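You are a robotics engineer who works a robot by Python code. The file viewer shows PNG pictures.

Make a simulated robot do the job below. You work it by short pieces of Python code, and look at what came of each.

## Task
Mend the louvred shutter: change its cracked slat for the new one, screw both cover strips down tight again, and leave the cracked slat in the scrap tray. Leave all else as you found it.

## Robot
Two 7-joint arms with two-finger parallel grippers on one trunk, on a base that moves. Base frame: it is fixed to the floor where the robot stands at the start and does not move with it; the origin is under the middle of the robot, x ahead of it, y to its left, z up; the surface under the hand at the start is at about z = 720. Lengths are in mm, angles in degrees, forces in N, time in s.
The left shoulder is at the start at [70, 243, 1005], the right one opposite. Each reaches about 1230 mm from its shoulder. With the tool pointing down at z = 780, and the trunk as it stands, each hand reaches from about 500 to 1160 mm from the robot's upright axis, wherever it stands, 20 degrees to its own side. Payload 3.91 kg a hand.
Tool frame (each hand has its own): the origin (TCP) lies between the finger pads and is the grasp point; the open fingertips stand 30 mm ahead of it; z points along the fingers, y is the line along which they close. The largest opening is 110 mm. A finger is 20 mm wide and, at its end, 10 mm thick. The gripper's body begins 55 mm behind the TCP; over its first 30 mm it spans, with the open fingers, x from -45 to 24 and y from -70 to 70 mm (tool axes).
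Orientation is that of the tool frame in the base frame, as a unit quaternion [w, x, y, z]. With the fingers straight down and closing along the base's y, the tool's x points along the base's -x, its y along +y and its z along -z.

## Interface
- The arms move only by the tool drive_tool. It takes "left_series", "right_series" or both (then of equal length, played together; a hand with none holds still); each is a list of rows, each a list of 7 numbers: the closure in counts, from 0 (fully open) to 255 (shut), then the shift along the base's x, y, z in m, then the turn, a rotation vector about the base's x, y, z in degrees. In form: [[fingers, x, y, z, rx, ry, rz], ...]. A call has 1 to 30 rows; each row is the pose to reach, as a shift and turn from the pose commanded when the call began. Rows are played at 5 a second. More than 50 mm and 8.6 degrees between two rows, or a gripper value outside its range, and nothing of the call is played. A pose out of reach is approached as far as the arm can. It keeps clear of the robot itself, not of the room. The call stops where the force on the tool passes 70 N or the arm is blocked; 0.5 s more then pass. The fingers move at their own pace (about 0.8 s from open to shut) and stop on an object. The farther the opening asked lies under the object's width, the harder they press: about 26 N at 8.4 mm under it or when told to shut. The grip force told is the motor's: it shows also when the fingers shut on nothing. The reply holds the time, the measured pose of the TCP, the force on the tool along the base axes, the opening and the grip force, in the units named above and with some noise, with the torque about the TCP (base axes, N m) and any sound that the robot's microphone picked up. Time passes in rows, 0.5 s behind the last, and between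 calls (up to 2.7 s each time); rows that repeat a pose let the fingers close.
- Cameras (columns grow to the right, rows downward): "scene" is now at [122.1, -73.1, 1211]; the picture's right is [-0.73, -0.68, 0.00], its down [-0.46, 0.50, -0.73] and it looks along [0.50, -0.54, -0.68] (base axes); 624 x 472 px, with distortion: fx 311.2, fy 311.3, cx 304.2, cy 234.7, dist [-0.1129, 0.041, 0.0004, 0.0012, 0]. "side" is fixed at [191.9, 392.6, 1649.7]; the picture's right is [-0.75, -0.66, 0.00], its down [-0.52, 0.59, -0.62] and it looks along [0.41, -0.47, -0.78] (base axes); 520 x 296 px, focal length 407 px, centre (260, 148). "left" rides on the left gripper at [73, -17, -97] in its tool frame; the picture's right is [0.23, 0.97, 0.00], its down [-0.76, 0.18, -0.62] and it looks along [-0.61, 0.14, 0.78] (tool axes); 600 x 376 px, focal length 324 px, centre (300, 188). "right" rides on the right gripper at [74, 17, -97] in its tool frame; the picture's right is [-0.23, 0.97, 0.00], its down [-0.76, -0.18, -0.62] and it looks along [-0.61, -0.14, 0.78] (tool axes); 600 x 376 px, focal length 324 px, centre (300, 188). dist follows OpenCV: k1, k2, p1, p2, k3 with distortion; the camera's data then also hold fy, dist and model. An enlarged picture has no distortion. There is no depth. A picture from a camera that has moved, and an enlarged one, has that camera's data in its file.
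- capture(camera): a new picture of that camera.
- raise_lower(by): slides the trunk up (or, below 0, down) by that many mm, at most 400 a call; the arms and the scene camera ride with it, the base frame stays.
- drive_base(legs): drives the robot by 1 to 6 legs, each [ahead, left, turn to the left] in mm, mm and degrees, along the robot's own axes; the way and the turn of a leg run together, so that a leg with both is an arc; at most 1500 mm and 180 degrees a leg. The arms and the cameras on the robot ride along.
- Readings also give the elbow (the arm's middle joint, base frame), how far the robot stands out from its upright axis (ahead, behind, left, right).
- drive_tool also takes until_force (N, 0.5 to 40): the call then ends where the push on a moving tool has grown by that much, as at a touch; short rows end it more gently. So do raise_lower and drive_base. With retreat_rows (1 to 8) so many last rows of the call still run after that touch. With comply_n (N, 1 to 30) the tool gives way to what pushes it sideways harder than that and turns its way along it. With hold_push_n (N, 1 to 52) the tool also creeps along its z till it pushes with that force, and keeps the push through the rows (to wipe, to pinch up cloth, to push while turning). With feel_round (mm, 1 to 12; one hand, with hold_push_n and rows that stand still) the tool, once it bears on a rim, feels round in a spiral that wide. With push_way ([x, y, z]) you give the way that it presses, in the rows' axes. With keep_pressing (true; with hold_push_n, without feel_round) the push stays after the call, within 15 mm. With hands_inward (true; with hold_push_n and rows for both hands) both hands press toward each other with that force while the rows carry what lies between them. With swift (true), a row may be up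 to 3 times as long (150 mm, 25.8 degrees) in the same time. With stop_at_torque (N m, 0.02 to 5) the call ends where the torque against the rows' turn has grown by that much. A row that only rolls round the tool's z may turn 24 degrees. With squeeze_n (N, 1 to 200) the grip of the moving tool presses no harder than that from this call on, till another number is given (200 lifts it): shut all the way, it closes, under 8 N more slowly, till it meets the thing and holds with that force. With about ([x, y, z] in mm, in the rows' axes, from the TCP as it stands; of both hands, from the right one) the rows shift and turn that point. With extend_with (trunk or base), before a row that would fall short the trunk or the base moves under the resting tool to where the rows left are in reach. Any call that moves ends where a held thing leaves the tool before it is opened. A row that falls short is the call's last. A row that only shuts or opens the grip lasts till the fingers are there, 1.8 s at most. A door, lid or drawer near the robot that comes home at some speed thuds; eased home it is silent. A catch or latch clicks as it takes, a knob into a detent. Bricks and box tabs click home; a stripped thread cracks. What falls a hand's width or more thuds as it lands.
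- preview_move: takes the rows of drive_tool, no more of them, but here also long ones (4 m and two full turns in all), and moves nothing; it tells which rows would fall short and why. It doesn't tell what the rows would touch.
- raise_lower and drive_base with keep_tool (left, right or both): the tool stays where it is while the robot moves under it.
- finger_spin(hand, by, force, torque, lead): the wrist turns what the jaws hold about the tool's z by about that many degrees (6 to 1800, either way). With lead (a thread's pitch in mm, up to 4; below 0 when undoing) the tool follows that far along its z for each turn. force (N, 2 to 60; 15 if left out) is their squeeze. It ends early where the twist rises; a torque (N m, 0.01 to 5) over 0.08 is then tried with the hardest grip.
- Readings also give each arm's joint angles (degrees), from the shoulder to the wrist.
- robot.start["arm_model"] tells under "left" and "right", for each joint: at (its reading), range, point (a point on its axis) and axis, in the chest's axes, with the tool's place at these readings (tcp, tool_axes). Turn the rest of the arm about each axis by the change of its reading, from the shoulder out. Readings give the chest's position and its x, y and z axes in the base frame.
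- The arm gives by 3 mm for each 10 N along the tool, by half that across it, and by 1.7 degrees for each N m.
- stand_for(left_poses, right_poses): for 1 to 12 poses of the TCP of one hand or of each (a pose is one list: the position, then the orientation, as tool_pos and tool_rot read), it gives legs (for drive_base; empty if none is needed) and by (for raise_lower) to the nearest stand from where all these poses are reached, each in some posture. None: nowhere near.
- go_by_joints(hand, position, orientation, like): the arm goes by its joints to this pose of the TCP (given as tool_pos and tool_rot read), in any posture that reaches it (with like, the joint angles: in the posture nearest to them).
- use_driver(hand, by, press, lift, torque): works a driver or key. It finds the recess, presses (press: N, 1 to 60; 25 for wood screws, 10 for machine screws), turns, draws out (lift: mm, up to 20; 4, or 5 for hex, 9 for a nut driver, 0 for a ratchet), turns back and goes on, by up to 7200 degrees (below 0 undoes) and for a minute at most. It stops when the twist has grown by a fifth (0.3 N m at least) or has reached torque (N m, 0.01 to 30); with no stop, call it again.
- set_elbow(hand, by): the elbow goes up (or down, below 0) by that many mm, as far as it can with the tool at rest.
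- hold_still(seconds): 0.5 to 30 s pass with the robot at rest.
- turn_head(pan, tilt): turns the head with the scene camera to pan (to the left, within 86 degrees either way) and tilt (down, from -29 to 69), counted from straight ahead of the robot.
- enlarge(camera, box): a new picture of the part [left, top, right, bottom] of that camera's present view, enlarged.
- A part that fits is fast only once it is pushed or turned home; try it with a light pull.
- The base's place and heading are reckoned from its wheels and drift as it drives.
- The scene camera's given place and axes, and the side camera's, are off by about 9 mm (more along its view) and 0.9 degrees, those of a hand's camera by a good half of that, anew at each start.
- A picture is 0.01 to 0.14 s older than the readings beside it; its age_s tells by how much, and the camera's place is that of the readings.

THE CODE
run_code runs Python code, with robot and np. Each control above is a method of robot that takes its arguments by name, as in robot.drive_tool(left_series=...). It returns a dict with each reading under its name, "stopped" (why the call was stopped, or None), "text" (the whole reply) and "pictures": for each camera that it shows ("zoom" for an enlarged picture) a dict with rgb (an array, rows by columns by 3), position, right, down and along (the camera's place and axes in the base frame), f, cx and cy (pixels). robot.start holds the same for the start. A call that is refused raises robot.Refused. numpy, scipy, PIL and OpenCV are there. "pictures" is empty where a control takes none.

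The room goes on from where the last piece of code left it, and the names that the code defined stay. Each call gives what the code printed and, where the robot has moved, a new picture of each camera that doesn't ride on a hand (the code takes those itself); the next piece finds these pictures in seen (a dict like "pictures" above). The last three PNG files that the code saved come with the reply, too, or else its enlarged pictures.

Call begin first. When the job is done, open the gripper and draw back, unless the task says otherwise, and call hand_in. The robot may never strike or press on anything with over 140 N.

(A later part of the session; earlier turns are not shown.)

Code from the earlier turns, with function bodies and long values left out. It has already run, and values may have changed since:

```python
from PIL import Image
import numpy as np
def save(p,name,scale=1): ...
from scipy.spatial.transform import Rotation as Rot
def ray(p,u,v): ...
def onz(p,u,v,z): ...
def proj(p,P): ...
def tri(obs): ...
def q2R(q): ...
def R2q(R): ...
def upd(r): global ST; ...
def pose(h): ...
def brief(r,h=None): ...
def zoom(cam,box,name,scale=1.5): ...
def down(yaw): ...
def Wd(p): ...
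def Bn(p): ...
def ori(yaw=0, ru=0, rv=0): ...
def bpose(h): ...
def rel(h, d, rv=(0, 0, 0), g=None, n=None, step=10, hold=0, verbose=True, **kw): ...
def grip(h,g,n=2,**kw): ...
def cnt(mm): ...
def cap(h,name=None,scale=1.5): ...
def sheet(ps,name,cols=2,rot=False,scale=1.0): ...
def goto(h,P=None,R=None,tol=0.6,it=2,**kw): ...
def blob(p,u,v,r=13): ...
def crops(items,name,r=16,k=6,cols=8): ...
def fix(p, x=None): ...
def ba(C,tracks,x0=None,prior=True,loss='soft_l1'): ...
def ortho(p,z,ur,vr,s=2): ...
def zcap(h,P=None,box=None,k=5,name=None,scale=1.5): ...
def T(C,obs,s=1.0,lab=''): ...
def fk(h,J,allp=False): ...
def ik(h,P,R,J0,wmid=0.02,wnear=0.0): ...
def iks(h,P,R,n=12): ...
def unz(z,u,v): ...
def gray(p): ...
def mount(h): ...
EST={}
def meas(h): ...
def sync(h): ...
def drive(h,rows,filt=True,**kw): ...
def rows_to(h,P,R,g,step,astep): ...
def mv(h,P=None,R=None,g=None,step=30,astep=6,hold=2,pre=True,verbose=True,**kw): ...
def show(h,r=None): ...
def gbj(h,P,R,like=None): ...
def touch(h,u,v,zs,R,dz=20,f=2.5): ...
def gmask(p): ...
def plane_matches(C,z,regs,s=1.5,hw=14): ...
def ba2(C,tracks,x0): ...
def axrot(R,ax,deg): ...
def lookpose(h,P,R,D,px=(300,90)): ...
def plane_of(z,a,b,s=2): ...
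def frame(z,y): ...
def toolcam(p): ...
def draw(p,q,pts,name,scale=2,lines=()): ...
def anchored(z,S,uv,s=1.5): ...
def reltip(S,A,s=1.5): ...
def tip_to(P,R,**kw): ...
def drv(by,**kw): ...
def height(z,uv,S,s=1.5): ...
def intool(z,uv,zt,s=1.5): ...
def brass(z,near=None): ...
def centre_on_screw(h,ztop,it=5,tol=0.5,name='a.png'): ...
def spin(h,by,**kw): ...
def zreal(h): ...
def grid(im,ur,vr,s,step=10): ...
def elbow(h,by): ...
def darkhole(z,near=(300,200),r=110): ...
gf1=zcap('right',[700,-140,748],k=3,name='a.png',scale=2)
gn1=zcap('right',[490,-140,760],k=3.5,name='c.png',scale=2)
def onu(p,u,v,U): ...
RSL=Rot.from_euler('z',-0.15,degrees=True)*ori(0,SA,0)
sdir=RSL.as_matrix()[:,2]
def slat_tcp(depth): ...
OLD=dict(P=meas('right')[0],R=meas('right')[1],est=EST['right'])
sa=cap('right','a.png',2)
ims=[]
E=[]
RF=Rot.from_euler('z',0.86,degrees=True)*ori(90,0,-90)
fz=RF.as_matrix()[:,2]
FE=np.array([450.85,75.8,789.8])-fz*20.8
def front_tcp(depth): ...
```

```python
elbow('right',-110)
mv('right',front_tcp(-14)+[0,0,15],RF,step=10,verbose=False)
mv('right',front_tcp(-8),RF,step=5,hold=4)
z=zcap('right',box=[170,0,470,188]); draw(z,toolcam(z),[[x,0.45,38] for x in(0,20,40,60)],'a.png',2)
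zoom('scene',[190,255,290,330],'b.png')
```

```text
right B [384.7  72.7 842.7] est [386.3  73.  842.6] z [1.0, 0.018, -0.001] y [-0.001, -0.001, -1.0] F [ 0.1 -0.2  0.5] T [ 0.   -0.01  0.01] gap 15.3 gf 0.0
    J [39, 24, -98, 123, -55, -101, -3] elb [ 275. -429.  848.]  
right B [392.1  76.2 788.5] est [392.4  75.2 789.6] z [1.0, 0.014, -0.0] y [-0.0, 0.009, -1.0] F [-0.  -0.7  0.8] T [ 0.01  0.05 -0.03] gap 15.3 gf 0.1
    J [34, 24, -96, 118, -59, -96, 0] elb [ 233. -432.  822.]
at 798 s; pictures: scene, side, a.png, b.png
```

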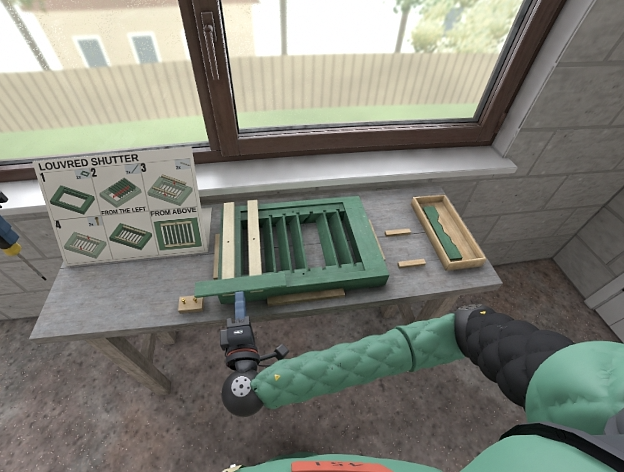

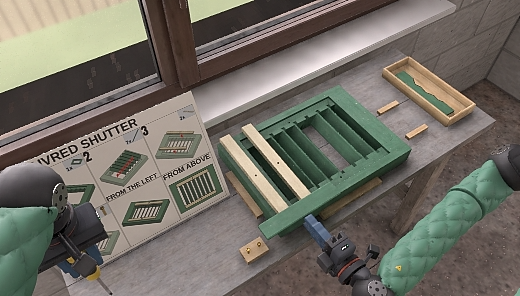

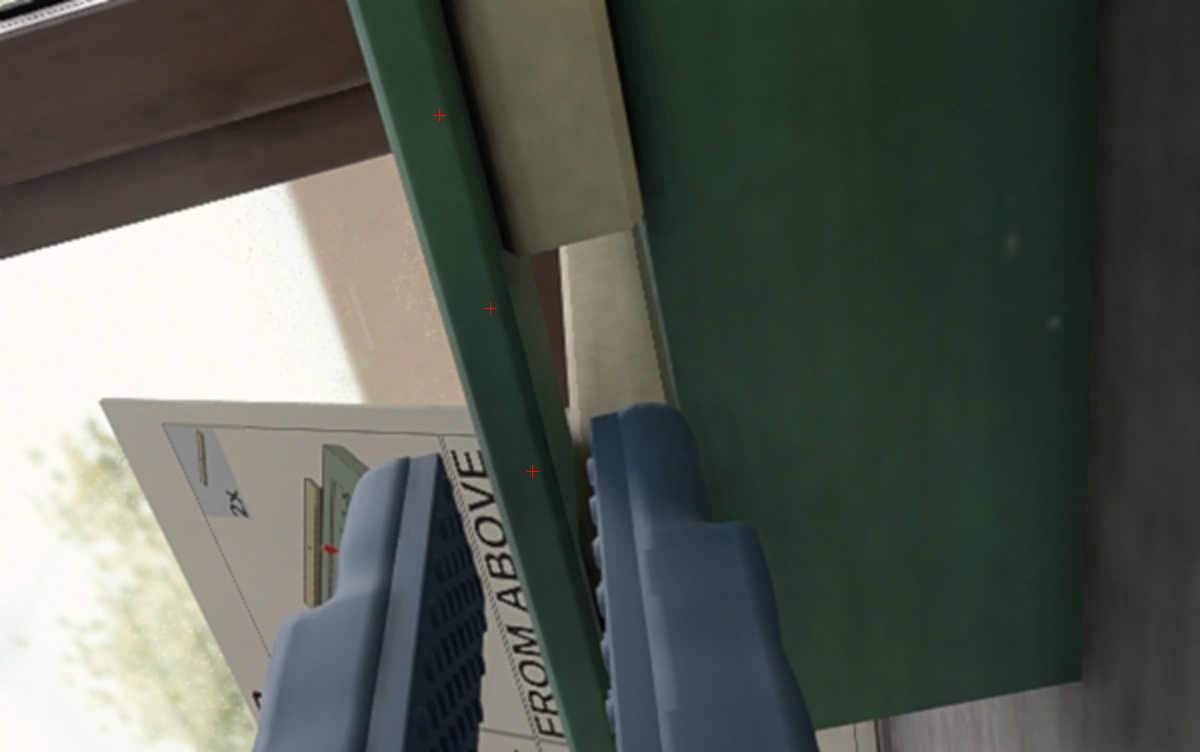

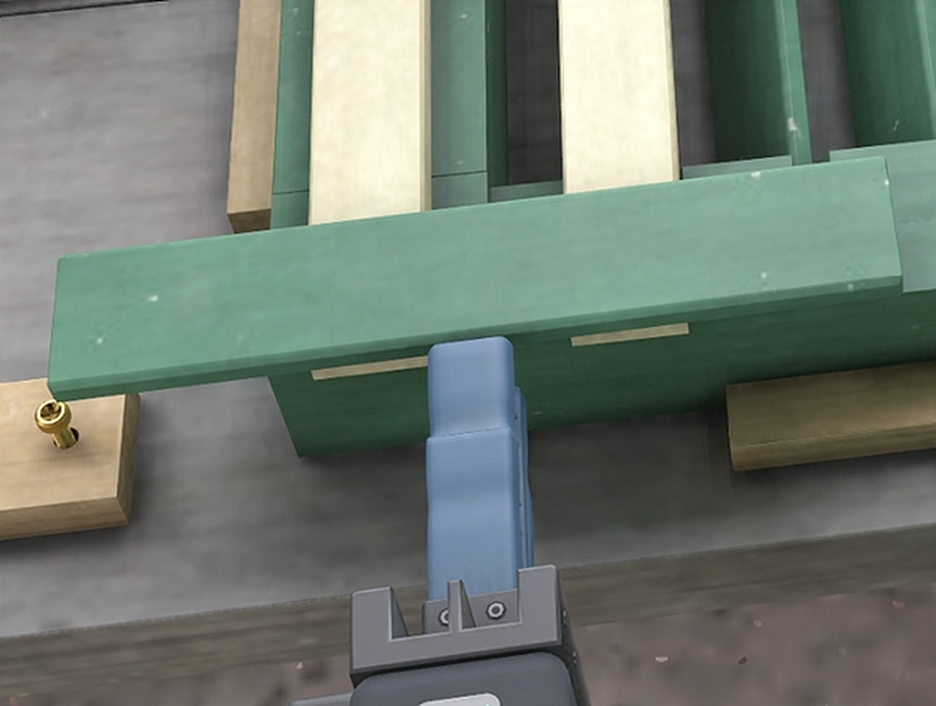

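```python
FE[2]+=1.2
r=mv('right',front_tcp(20),RF,g=cnt(14),step=2,hold=3,until_force=2.5)
z=zcap('right',box=[170,0,470,188]); draw(z,toolcam(z),[[x,0.45,10] for x in(0,20,40,60)],'a.png',2)
zoom('scene',[190,255,290,330],'b.png')
```

```text
right B [419.9  74.1 790.6] est [420.2  75.1 791.1] z [1.0, 0.015, -0.002] y [-0.003, 0.004, -1.0] F [-0.  -0.3 -0.8] T [-0.01 -0.01  0.04] gap 14.1 gf 0.0
    J [36, 24, -94, 116, -57, -94, 1] elb [ 247. -429.  831.]
at 802 s; pictures: scene, side, a.png, b.png
```

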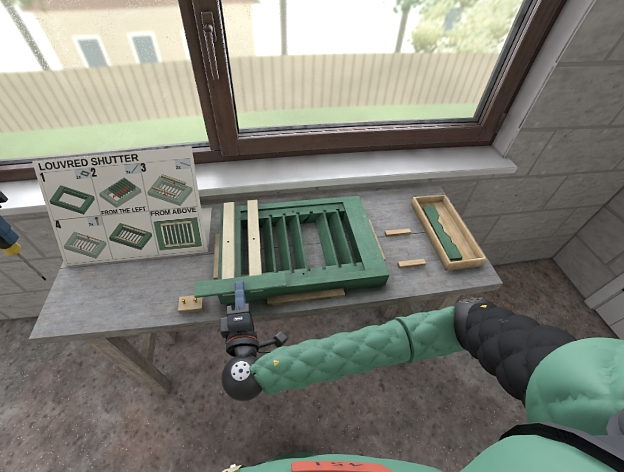

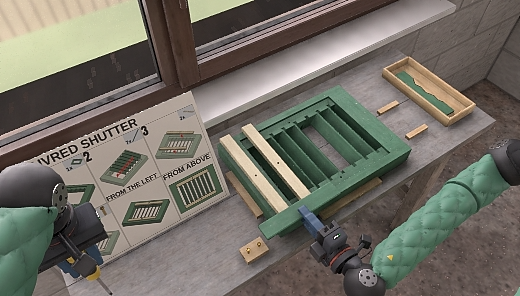

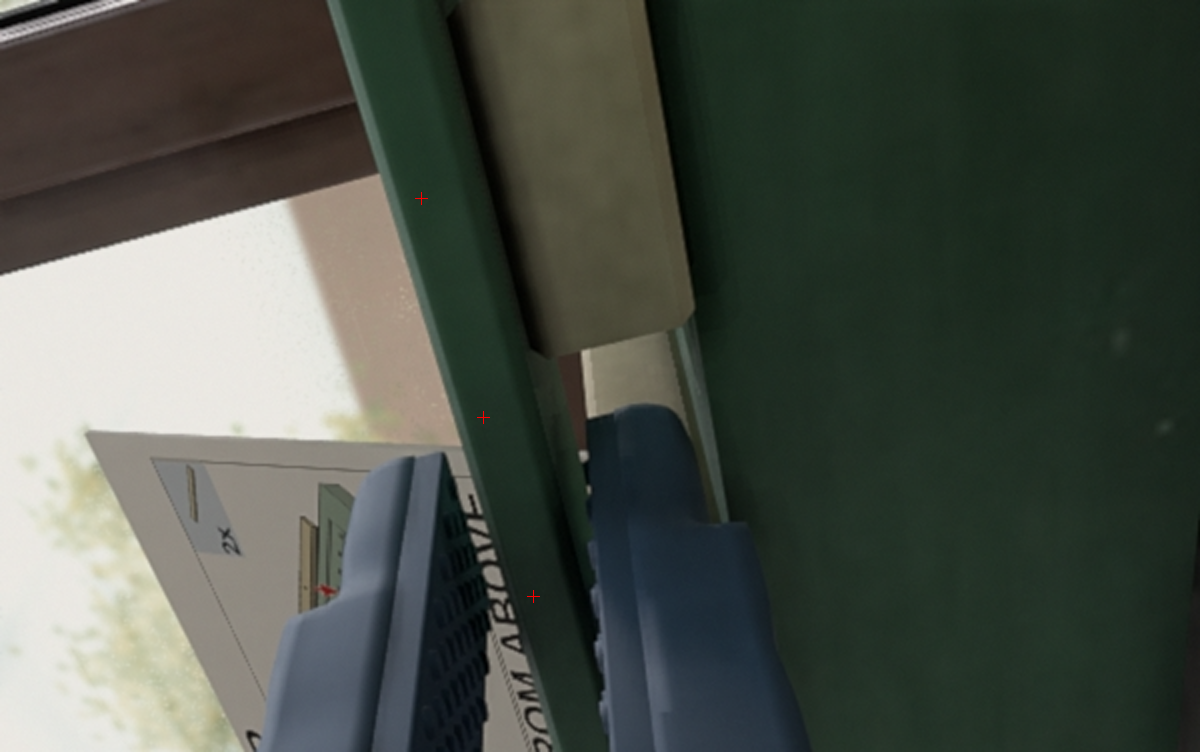

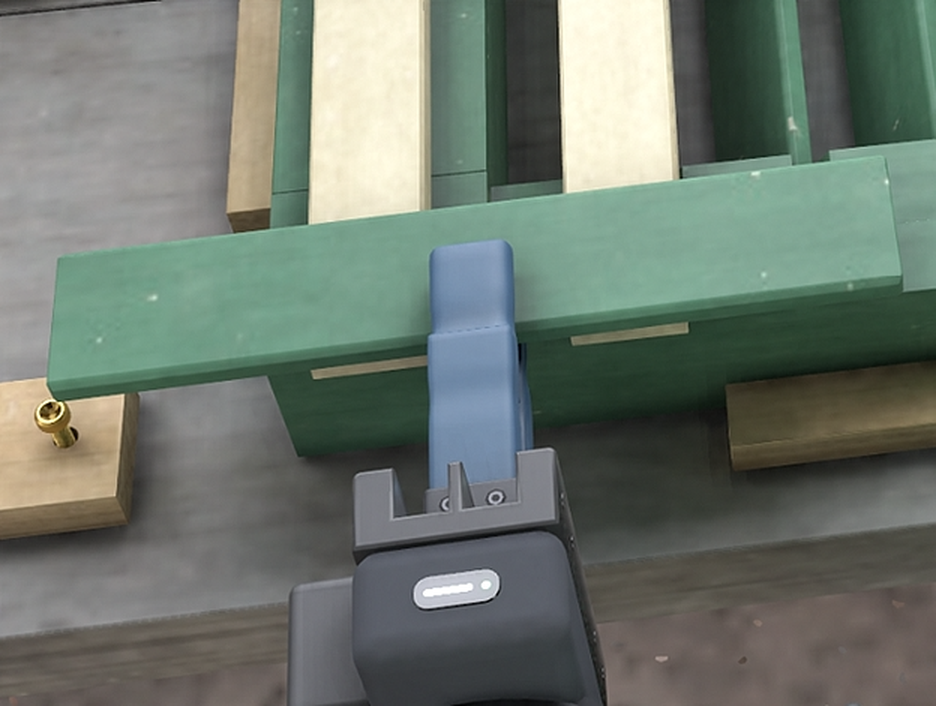

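```python
grip('right',cnt(10),n=2); grip('right',255,n=4)
pm,Rm=meas('right'); print('slat edge centre in tool',Rm.inv().apply(FE-pm),EST['right'][1].inv().apply(FE-EST['right'][0]))
a=zcap('right',box=[170,0,470,188]); zoom('scene',[190,255,290,330],'b.png')
rel('right',[0,0,15],step=2,hold=2)
b=zcap('right',box=[170,0,470,188])
rel('right',[0,0,50],step=6,hold=0,verbose=False)
mv('right',[430,50,900],ori(90,0,-60),step=12,astep=3,hold=0)
mv('right',[490,0,920],ori(90,0,-20),step=12,astep=3)
c=zcap('right',box=[170,0,470,188]); sheet([a,b,c,OLD['z']],'a.png',2,scale=1.3)
```

```text
right B [420.   74.6 790.5] est [420.2  75.1 791.1] z [1.0, 0.016, 0.003] y [0.003, 0.001, -1.0] F [ 0.1  0.3 -0.1] T [0.01 0.02 0.05] gap 10.3 gf 0.0
    J [36, 24, -94, 116, -57, -94, 1] elb [ 247. -429.  831.]  
right B [419.6  74.5 790.1] est [420.2  75.1 791.1] z [1.0, 0.017, -0.0] y [-0.0, 0.002, -1.0] F [-0.2 -0.4  0.1] T [-0.01 -0.    0.02] gap 6.6 gf 26.1
    J [36, 24, -94, 116, -57, -94, 1] elb [ 247. -429.  831.]  
slat edge centre in tool [-0.44 -0.22  9.86] [-0.23  0.07  9.88]
right B [419.   76.4 805.3] est [420.2  75.3 806. ] z [1.0, 0.017, 0.0] y [0.0, 0.0, -1.0] F [ 1.2 -0.4 -0.4] T [ 0.01 -0.02  0.02] gap 6.6 gf 26.1
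    J [36, 24, -94, 118, -56, -95, 0] elb [ 253. -427.  837.]  
right B [428.6  51.8 899.5] est [430.  50. 900.] z [0.865, 0.002, -0.502] y [-0.502, 0.003, -0.865] F [-0.6 -0.5 -0.1] T [0.   0.03 0.02] gap 6.6 gf 25.6
    J [38, 24, -78, 132, -18, -104, -15] elb [ 268. -429.  847.]  
right B [488.8  -0.3 918.7] est [489.9   0.1 919.7] z [0.34, -0.002, -0.94] y [-0.94, -0.004, -0.34] F [0.1 0.8 0.6] T [-0.03 -0.03  0.04] gap 6.6 gf 25.9
    J [42, 25, -57, 126, 34, -113, -20] elb [ 305. -441.  883.]
at 814 s; pictures: scene, side, b.png, a.png
```

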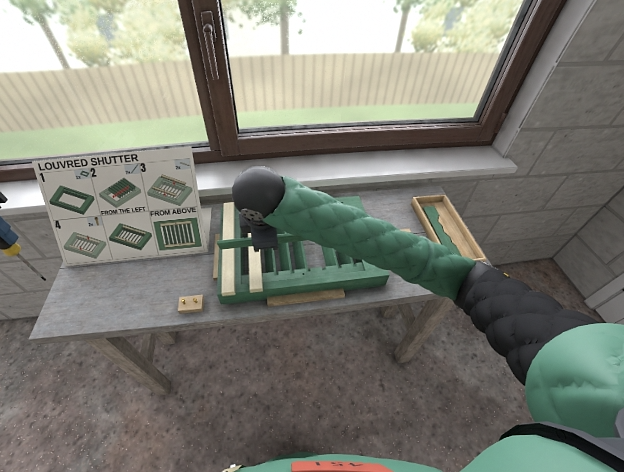

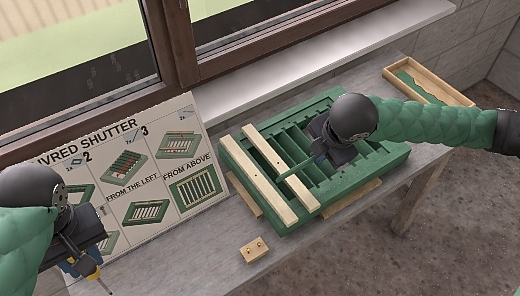

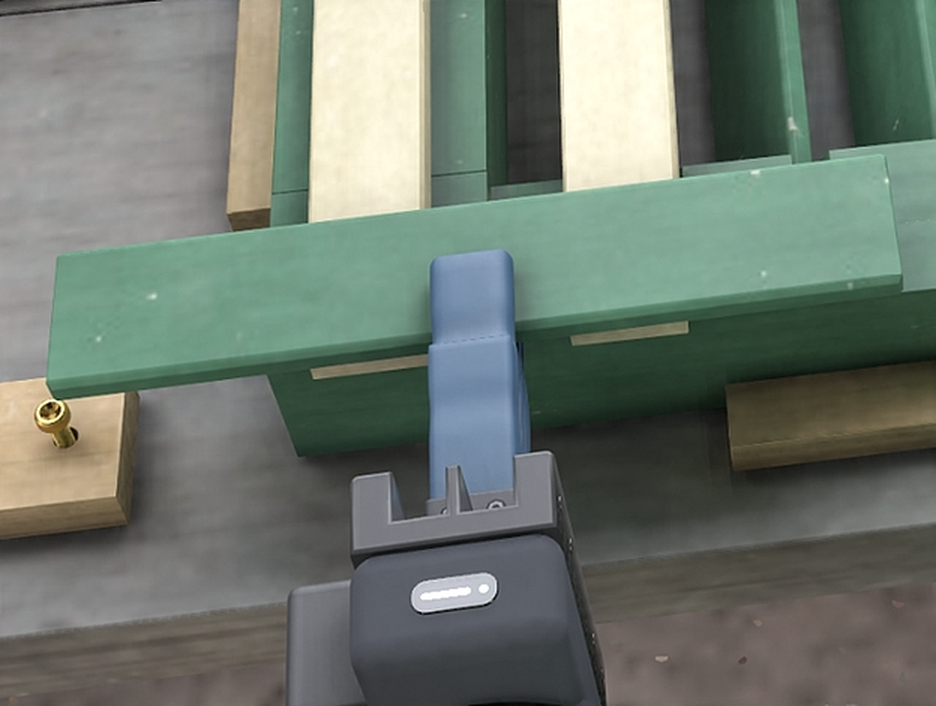

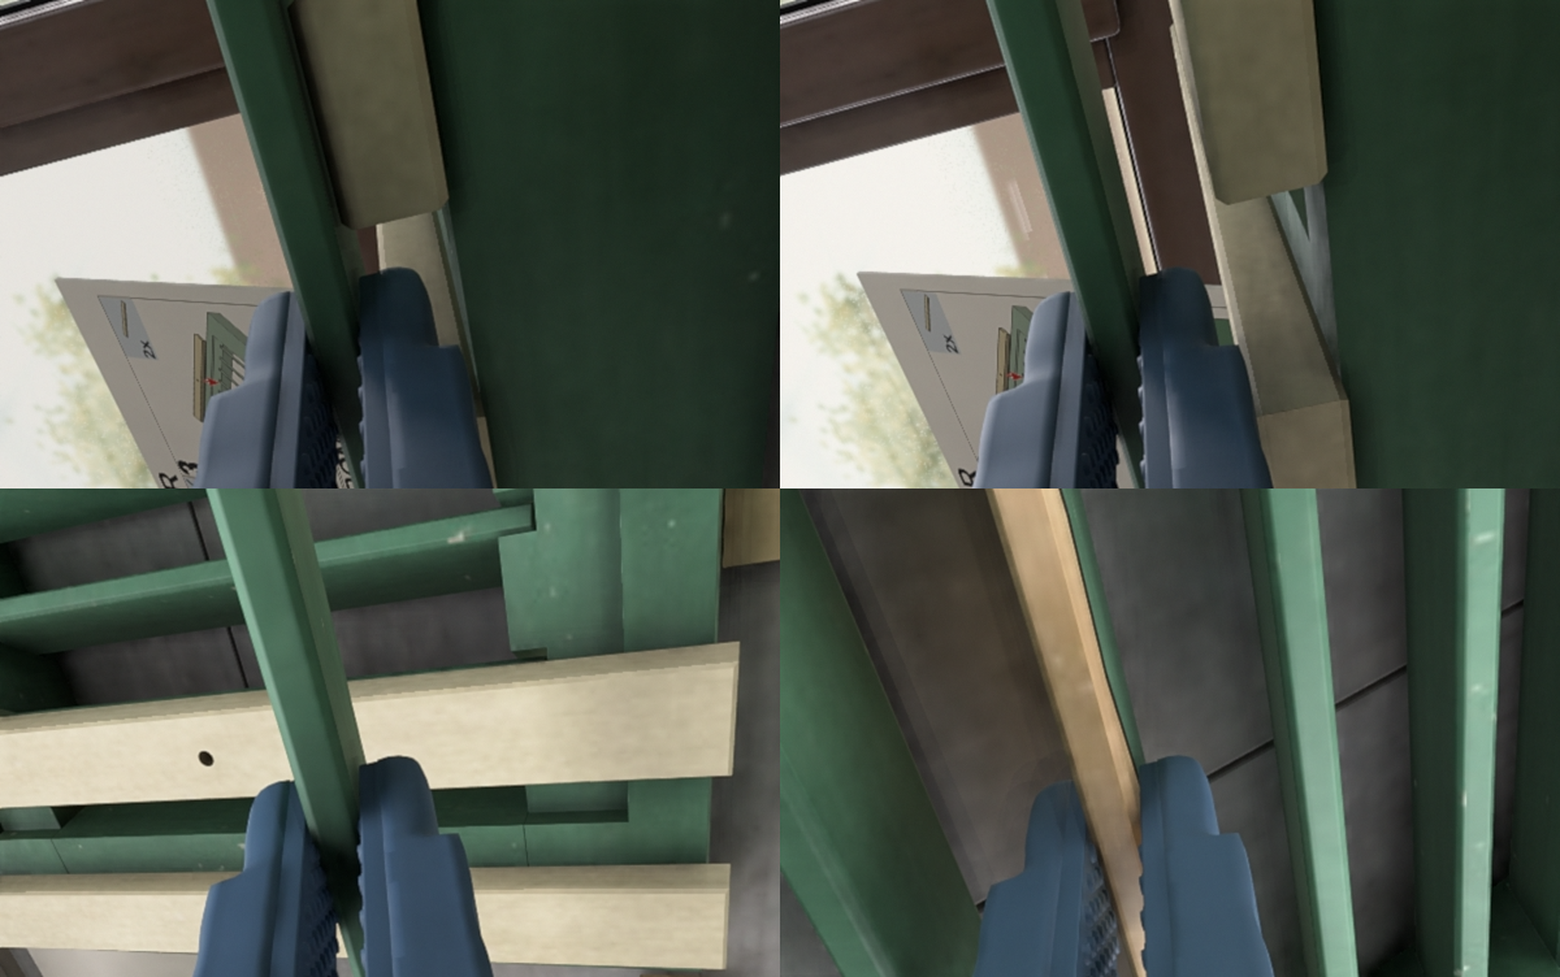

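```python
elbow('right',190)
mv('right',[580,-140,900],ori(35,10,0),step=15,astep=4,hold=0,verbose=False)
INS=np.array([598.0,-144.9,767.5])
mv('right',INS-sdir*100,RSL,step=15,astep=4,hold=2,verbose=False)
mv('right',INS-sdir*51,RSL,step=6,hold=4); print(meas('right')[0],INS-sdir*51)
zoom('scene',[250,180,410,301],'a.png')
sn_=zoom('scene',[296,240,366,293],'b.png'); sf_=zoom('scene',[284,188,354,241],'c.png')
```

```text
right B [486.9   1.3 918.2] est [488.5   0.6 917.6] z [0.34, -0.002, -0.94] y [-0.94, -0.004, -0.34] F [-0.2 -0.1 -1.3] T [ 0.01 -0.02  0.02] gap 6.6 gf 26.2
    J [69, 33, -86, 126, 51, -94, 1] elb [ 396. -503. 1079.]  
right B [ 599.  -174.2  811.1] est [ 598.  -173.6  809.8] z [-0.001, 0.565, -0.825] y [0.001, 0.825, 0.565] F [ 0.7  0.2 -0.3] T [-0.02 -0.03 -0.02] gap 6.6 gf 26.2
    J [45, 50, -60, 104, 86, -65, 42] elb [ 235. -629.  993.]  
[ 598.17 -173.31  810.35] [ 597.92 -173.79  809.53]
at 825 s; pictures: scene, side, a.png, b.png, c.png
```

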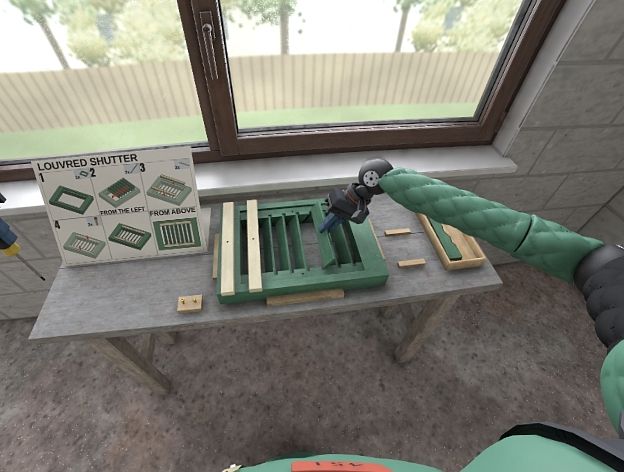

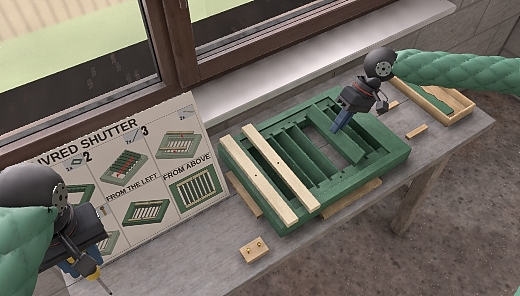

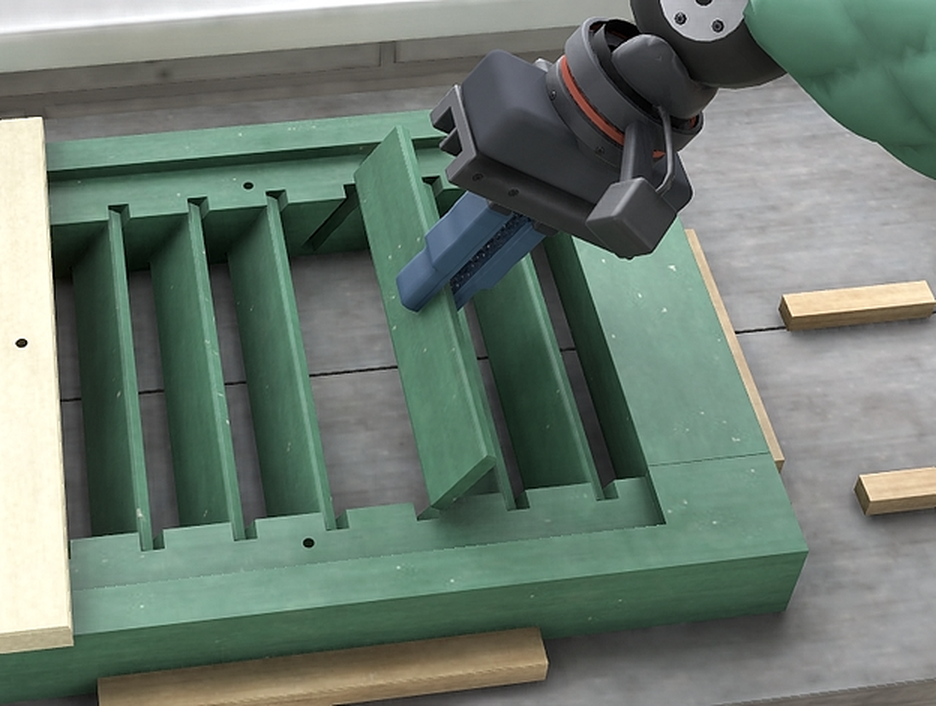

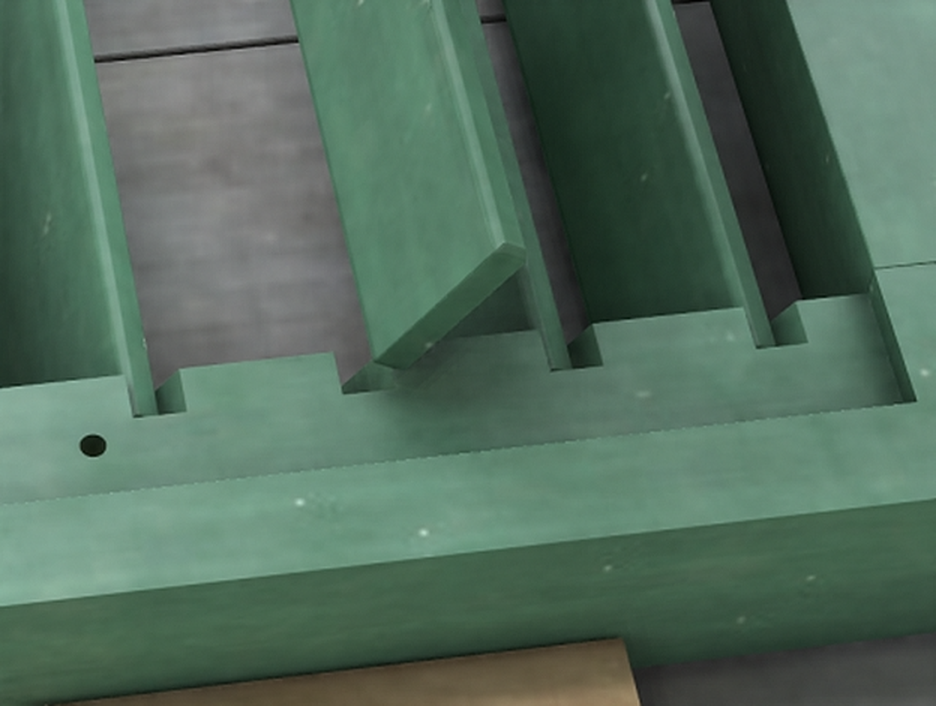

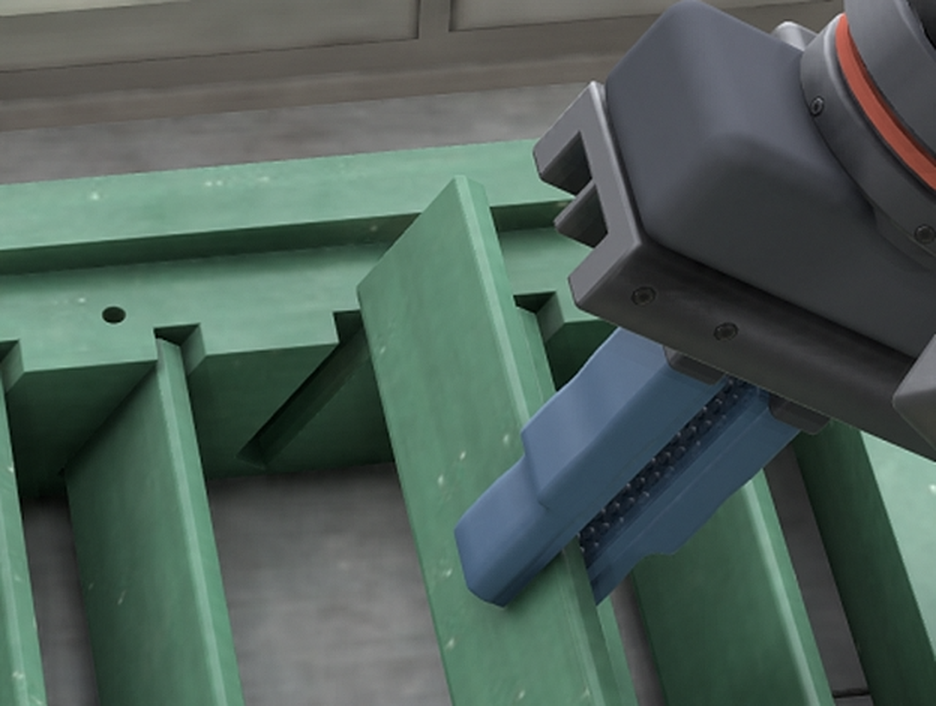

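```python
r=rel('right',sdir*18,step=1.0,hold=1,until_force=4)
zoom('scene',[296,240,366,293],'b.png'); zoom('scene',[284,188,354,241],'c.png')
```

```text
right B [ 598.1 -165.4  796.1] est [ 598.  -163.4  795. ] z [0.002, 0.563, -0.826] y [0.002, 0.826, 0.563] F [ 0.4 -1.1 -1.2] T [-0.01 -0.07 -0.02] gap 6.6 gf 26.4
    J [44, 48, -61, 104, 85, -64, 42] elb [ 235. -623.  984.]
at 829 s; pictures: scene, side, b.png, c.png
```

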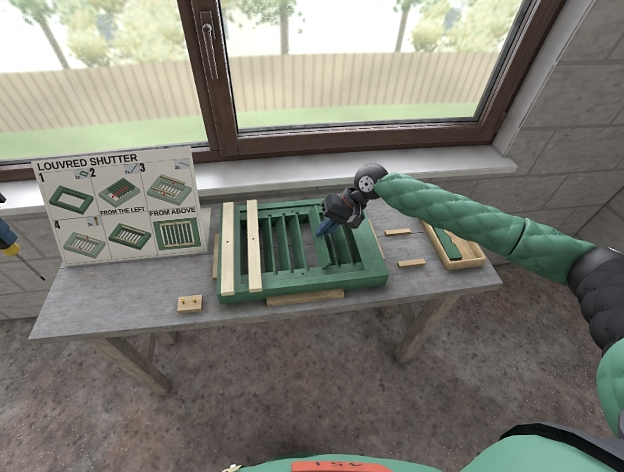

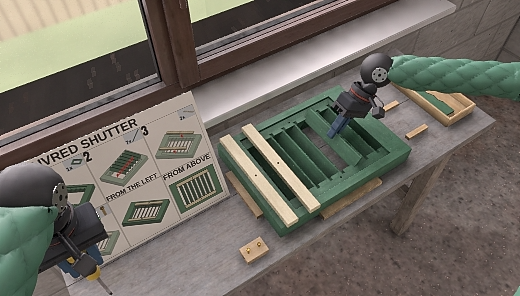

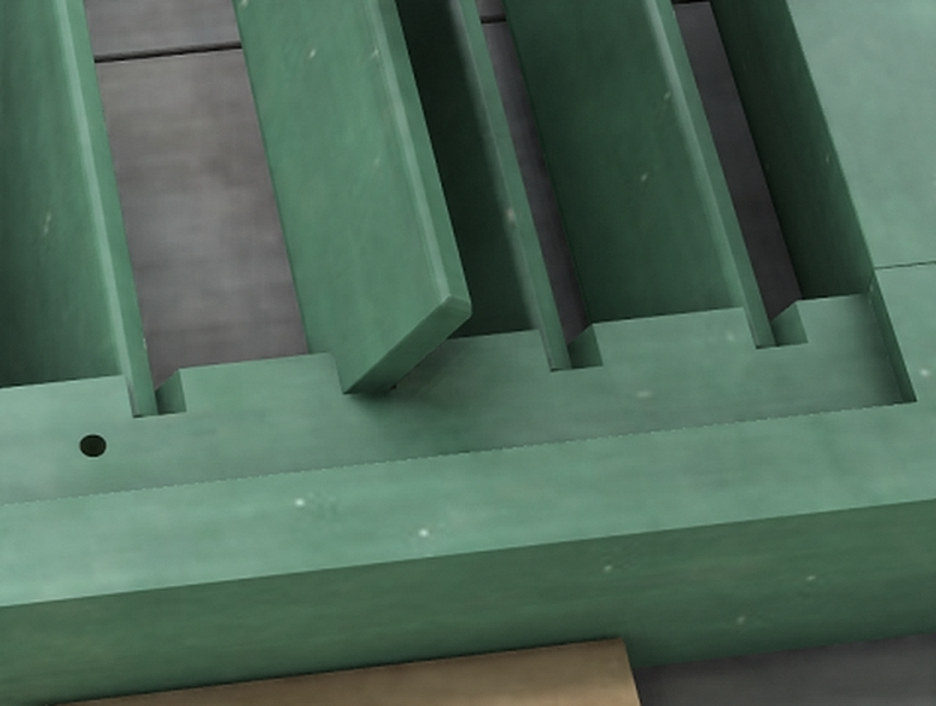

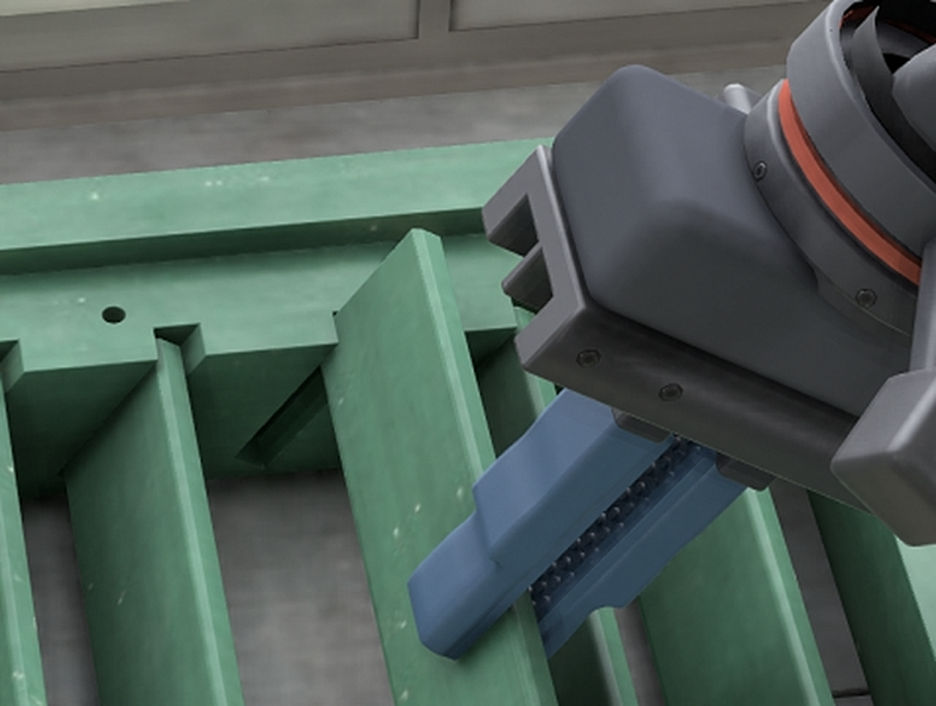

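```python
r=rel('right',sdir*26,step=1.3,hold=1,until_force=6)
if not r['stopped']: r=rel('right',sdir*12,step=0.8,hold=1,until_force=5)
print('depth vs old',(meas('right')[0]-OLD['P'])@sdir)
zoom('scene',[296,240,366,293],'b.png'); zoom('scene',[284,188,354,241],'c.png')
```

```text
right B [ 600.1 -150.3  773.9] est [ 598.1 -148.7  773.5] z [0.002, 0.563, -0.826] y [0.002, 0.826, 0.563] F [-1.7 -2.7 -1.8] T [-0.08 -0.01  0.  ] gap 6.6 gf 25.9
    J [44, 47, -62, 102, 84, -63, 42] elb [ 242. -613.  976.]  
right B [ 598.3 -146.8  767.4] est [ 597.5 -145.2  767.4] z [0.005, 0.567, -0.824] y [0.001, 0.824, 0.567] F [-0.1 -0.9 -0.1] T [-0.02 -0.12 -0.02] gap 6.6 gf 26.1
    J [44, 46, -62, 102, 83, -62, 42] elb [ 241. -612.  970.] STOP stopped in row 15 (right hand): the force on the tool changed by as much as was asked; the commanded pose now  
depth vs old -0.05765938872740687
at 837 s; pictures: scene, side, b.png, c.png
```

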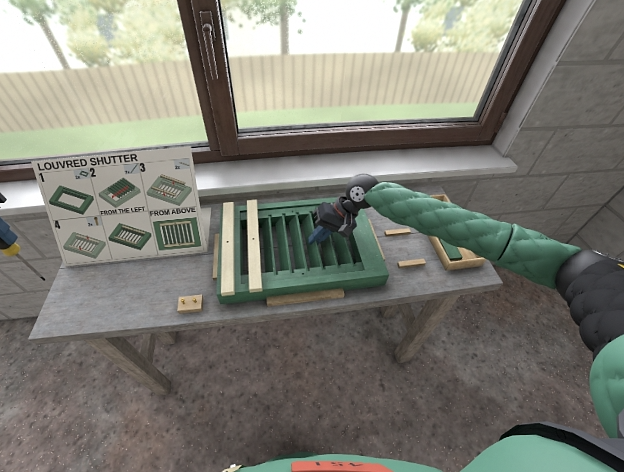

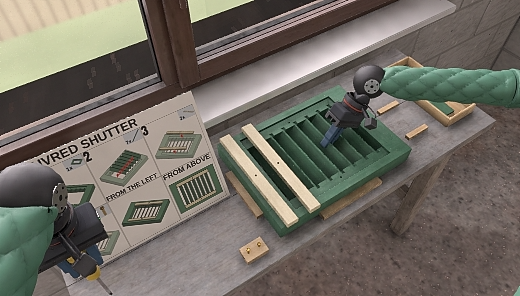

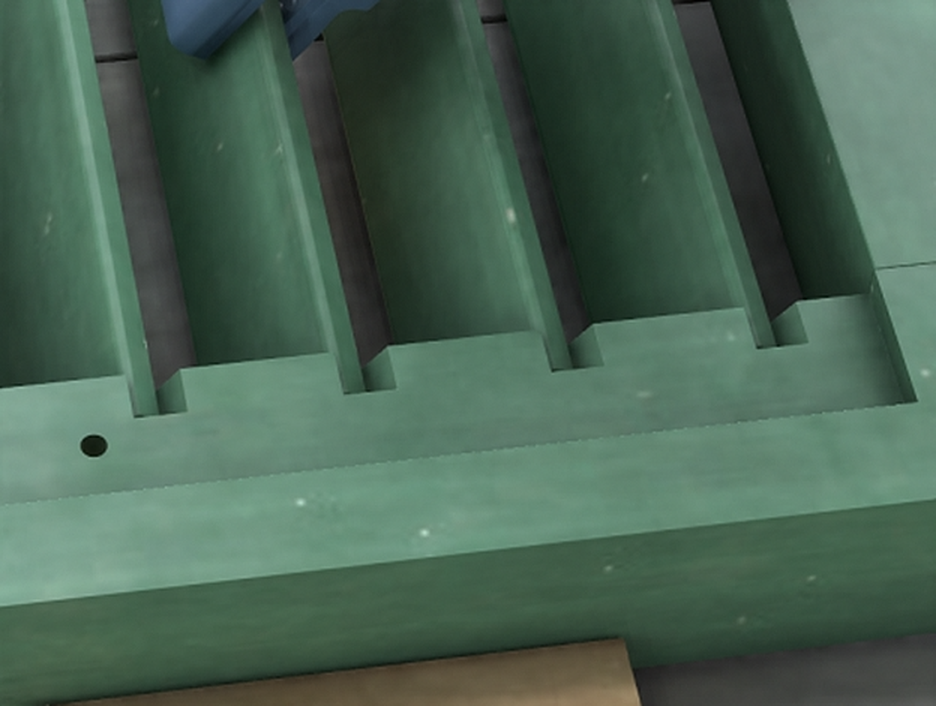

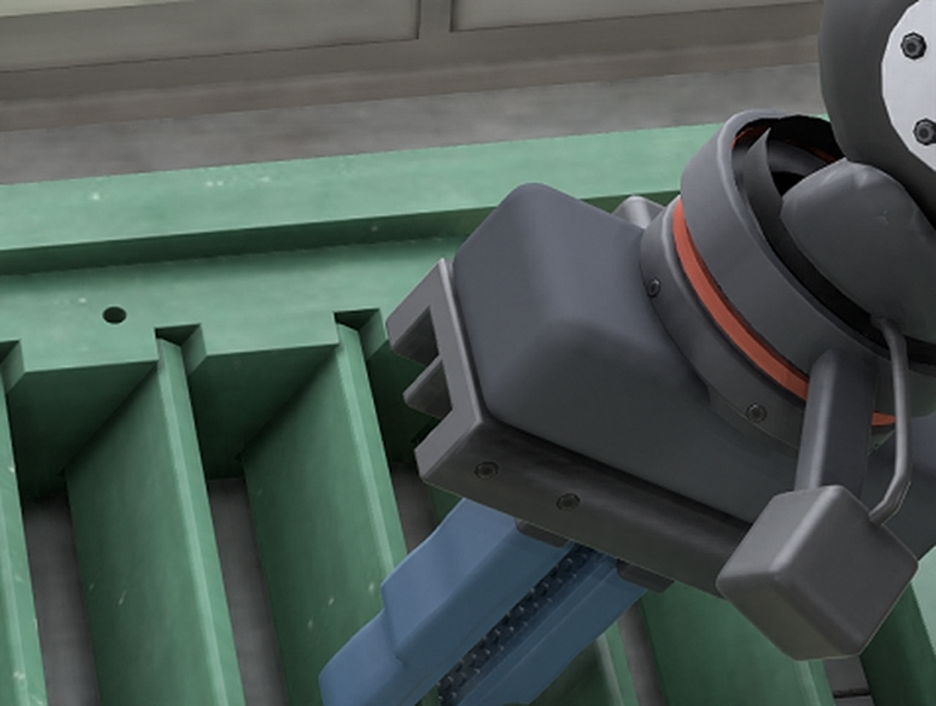

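```python
grip('right',cnt(18),n=3)
rel('right',-sdir*30,step=3,hold=0,verbose=False); rel('right',-sdir*40,step=10,hold=1,verbose=False)
elbow('right',110)
mv('right',[640,-140,830],ori(0,0,-10),g=0,hold=4,verbose=False)
g1=zcap('right',[700,-140,748],k=3)
mv('right',[510,-150,840],ori(0,25,10),hold=4,verbose=False)
g2=zcap('right',[490,-140,760],k=3.5)
sheet([gf1,g1,gn1,g2],'a.png',2,scale=1.4)
```

```text
right B [ 598.6 -147.   767.7] est [ 597.5 -145.2  767.4] z [-0.0, 0.563, -0.826] y [0.003, 0.826, 0.563] F [0.3 0.2 0.2] T [-0.01 -0.01  0.02] gap 18.0 gf 0.1
    J [44, 46, -63, 102, 83, -62, 43] elb [ 239. -611.  972.]  
right B [ 597.5 -184.6  825.5] est [ 597.2 -183.7  824.5] z [-0.0, 0.563, -0.826] y [0.003, 0.826, 0.563] F [-0.   0.8  0.1] T [-0.01 -0.    0.02] gap 18.0 gf 0.2
    J [67, 55, -89, 106, 98, -51, 42] elb [ 273. -657. 1114.]
at 848 s; pictures: scene, side, a.png
```

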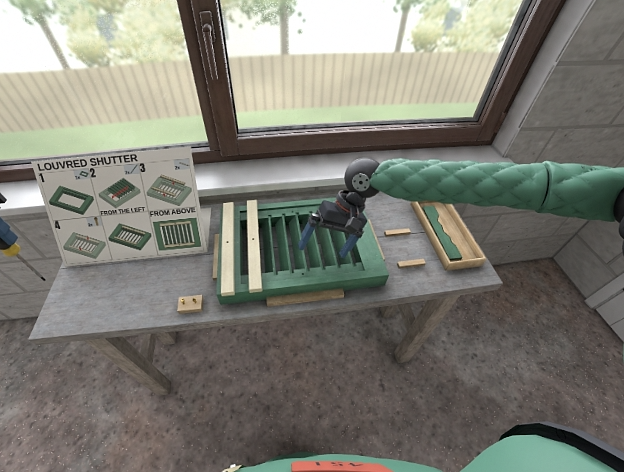

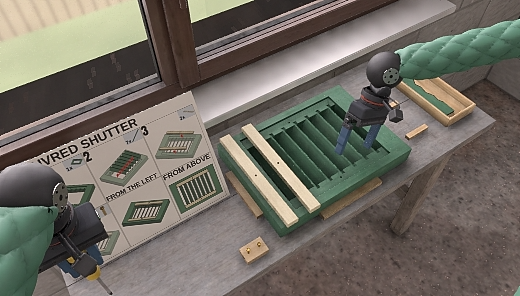

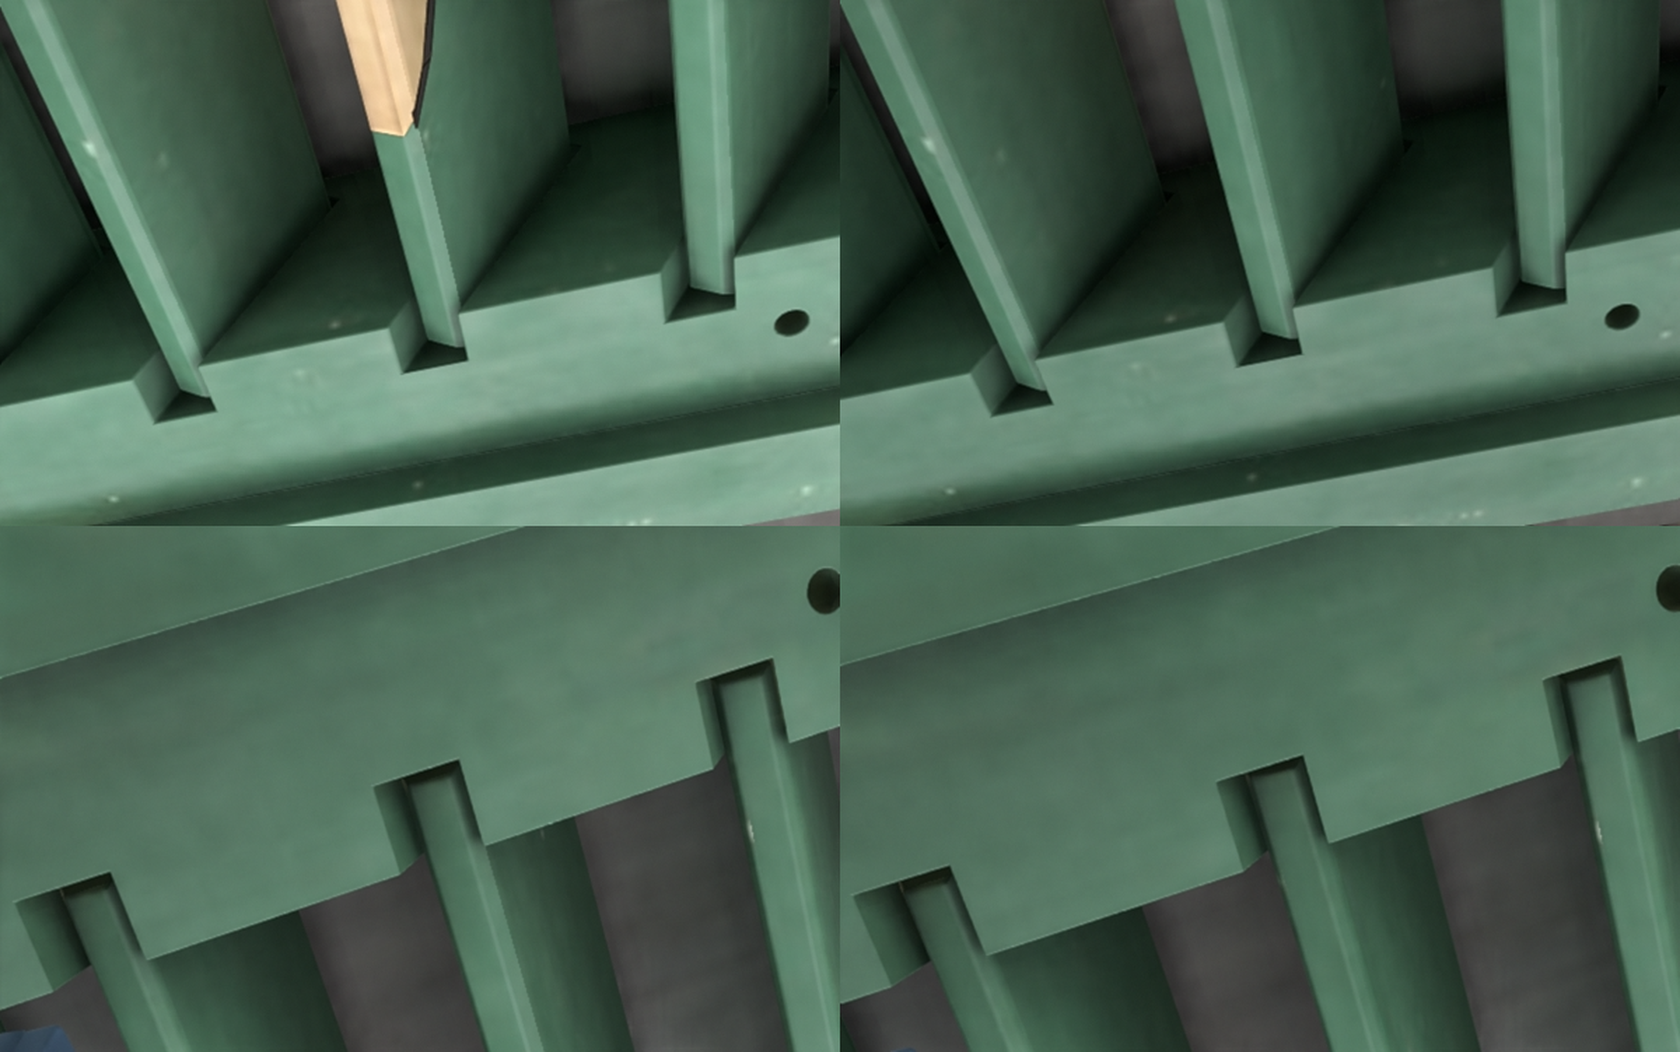

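```python
ims=[]
for P,ur,vr in (([482,-220,850],(455,505),(-260,-210)),([714,-220,850],(690,740),(-260,-210)),([714,-75,850],(690,740),(-110,-60)),([482,-75,850],(455,505),(-110,-60))):
    mv('right',P,ori(90),hold=5,verbose=False)
    z=zcap('right',[np.mean(ur),np.mean(vr),766],k=3)
    ims.append(grid(ortho(z,770 if vr[0]<-200 else 762,ur,vr,10),ur,vr,10,5))
    if vr[0]>-200: hb=None
Image.fromarray(np.vstack([np.hstack(ims[:2]),np.hstack(ims[2:])])).save('a.png')
mv('right',[597.5,38.5,860],ori(0),g=cnt(46),hold=4,verbose=False)
mv('right',[597.5,38.5,822],ori(0),step=10,hold=4)
b=zcap('right',box=[200,20,420,158],name='b.png'); hb=darkhole(b,(280,250),70); print(hb, intool(b,hb[1:3],zreal('right')-786,1))
```

```text
right B [595.6  39.6 820.9] est [597.3  38.8 821.8] z [-0.001, -0.004, -1.0] y [0.003, 1.0, -0.004] F [-0.3 -0.5  0. ] T [-0.   -0.02 -0.01] gap 46.1 gf 0.0
    J [73, 25, -93, 99, 73, -83, 76] elb [ 435. -433. 1092.]  
(np.float64(0.9956907485709973), np.float64(266.5), np.float64(285.5), np.int64(33)) [-1.7  -3.13 35.54]
at 865 s; pictures: scene, side, a.png, b.png
```

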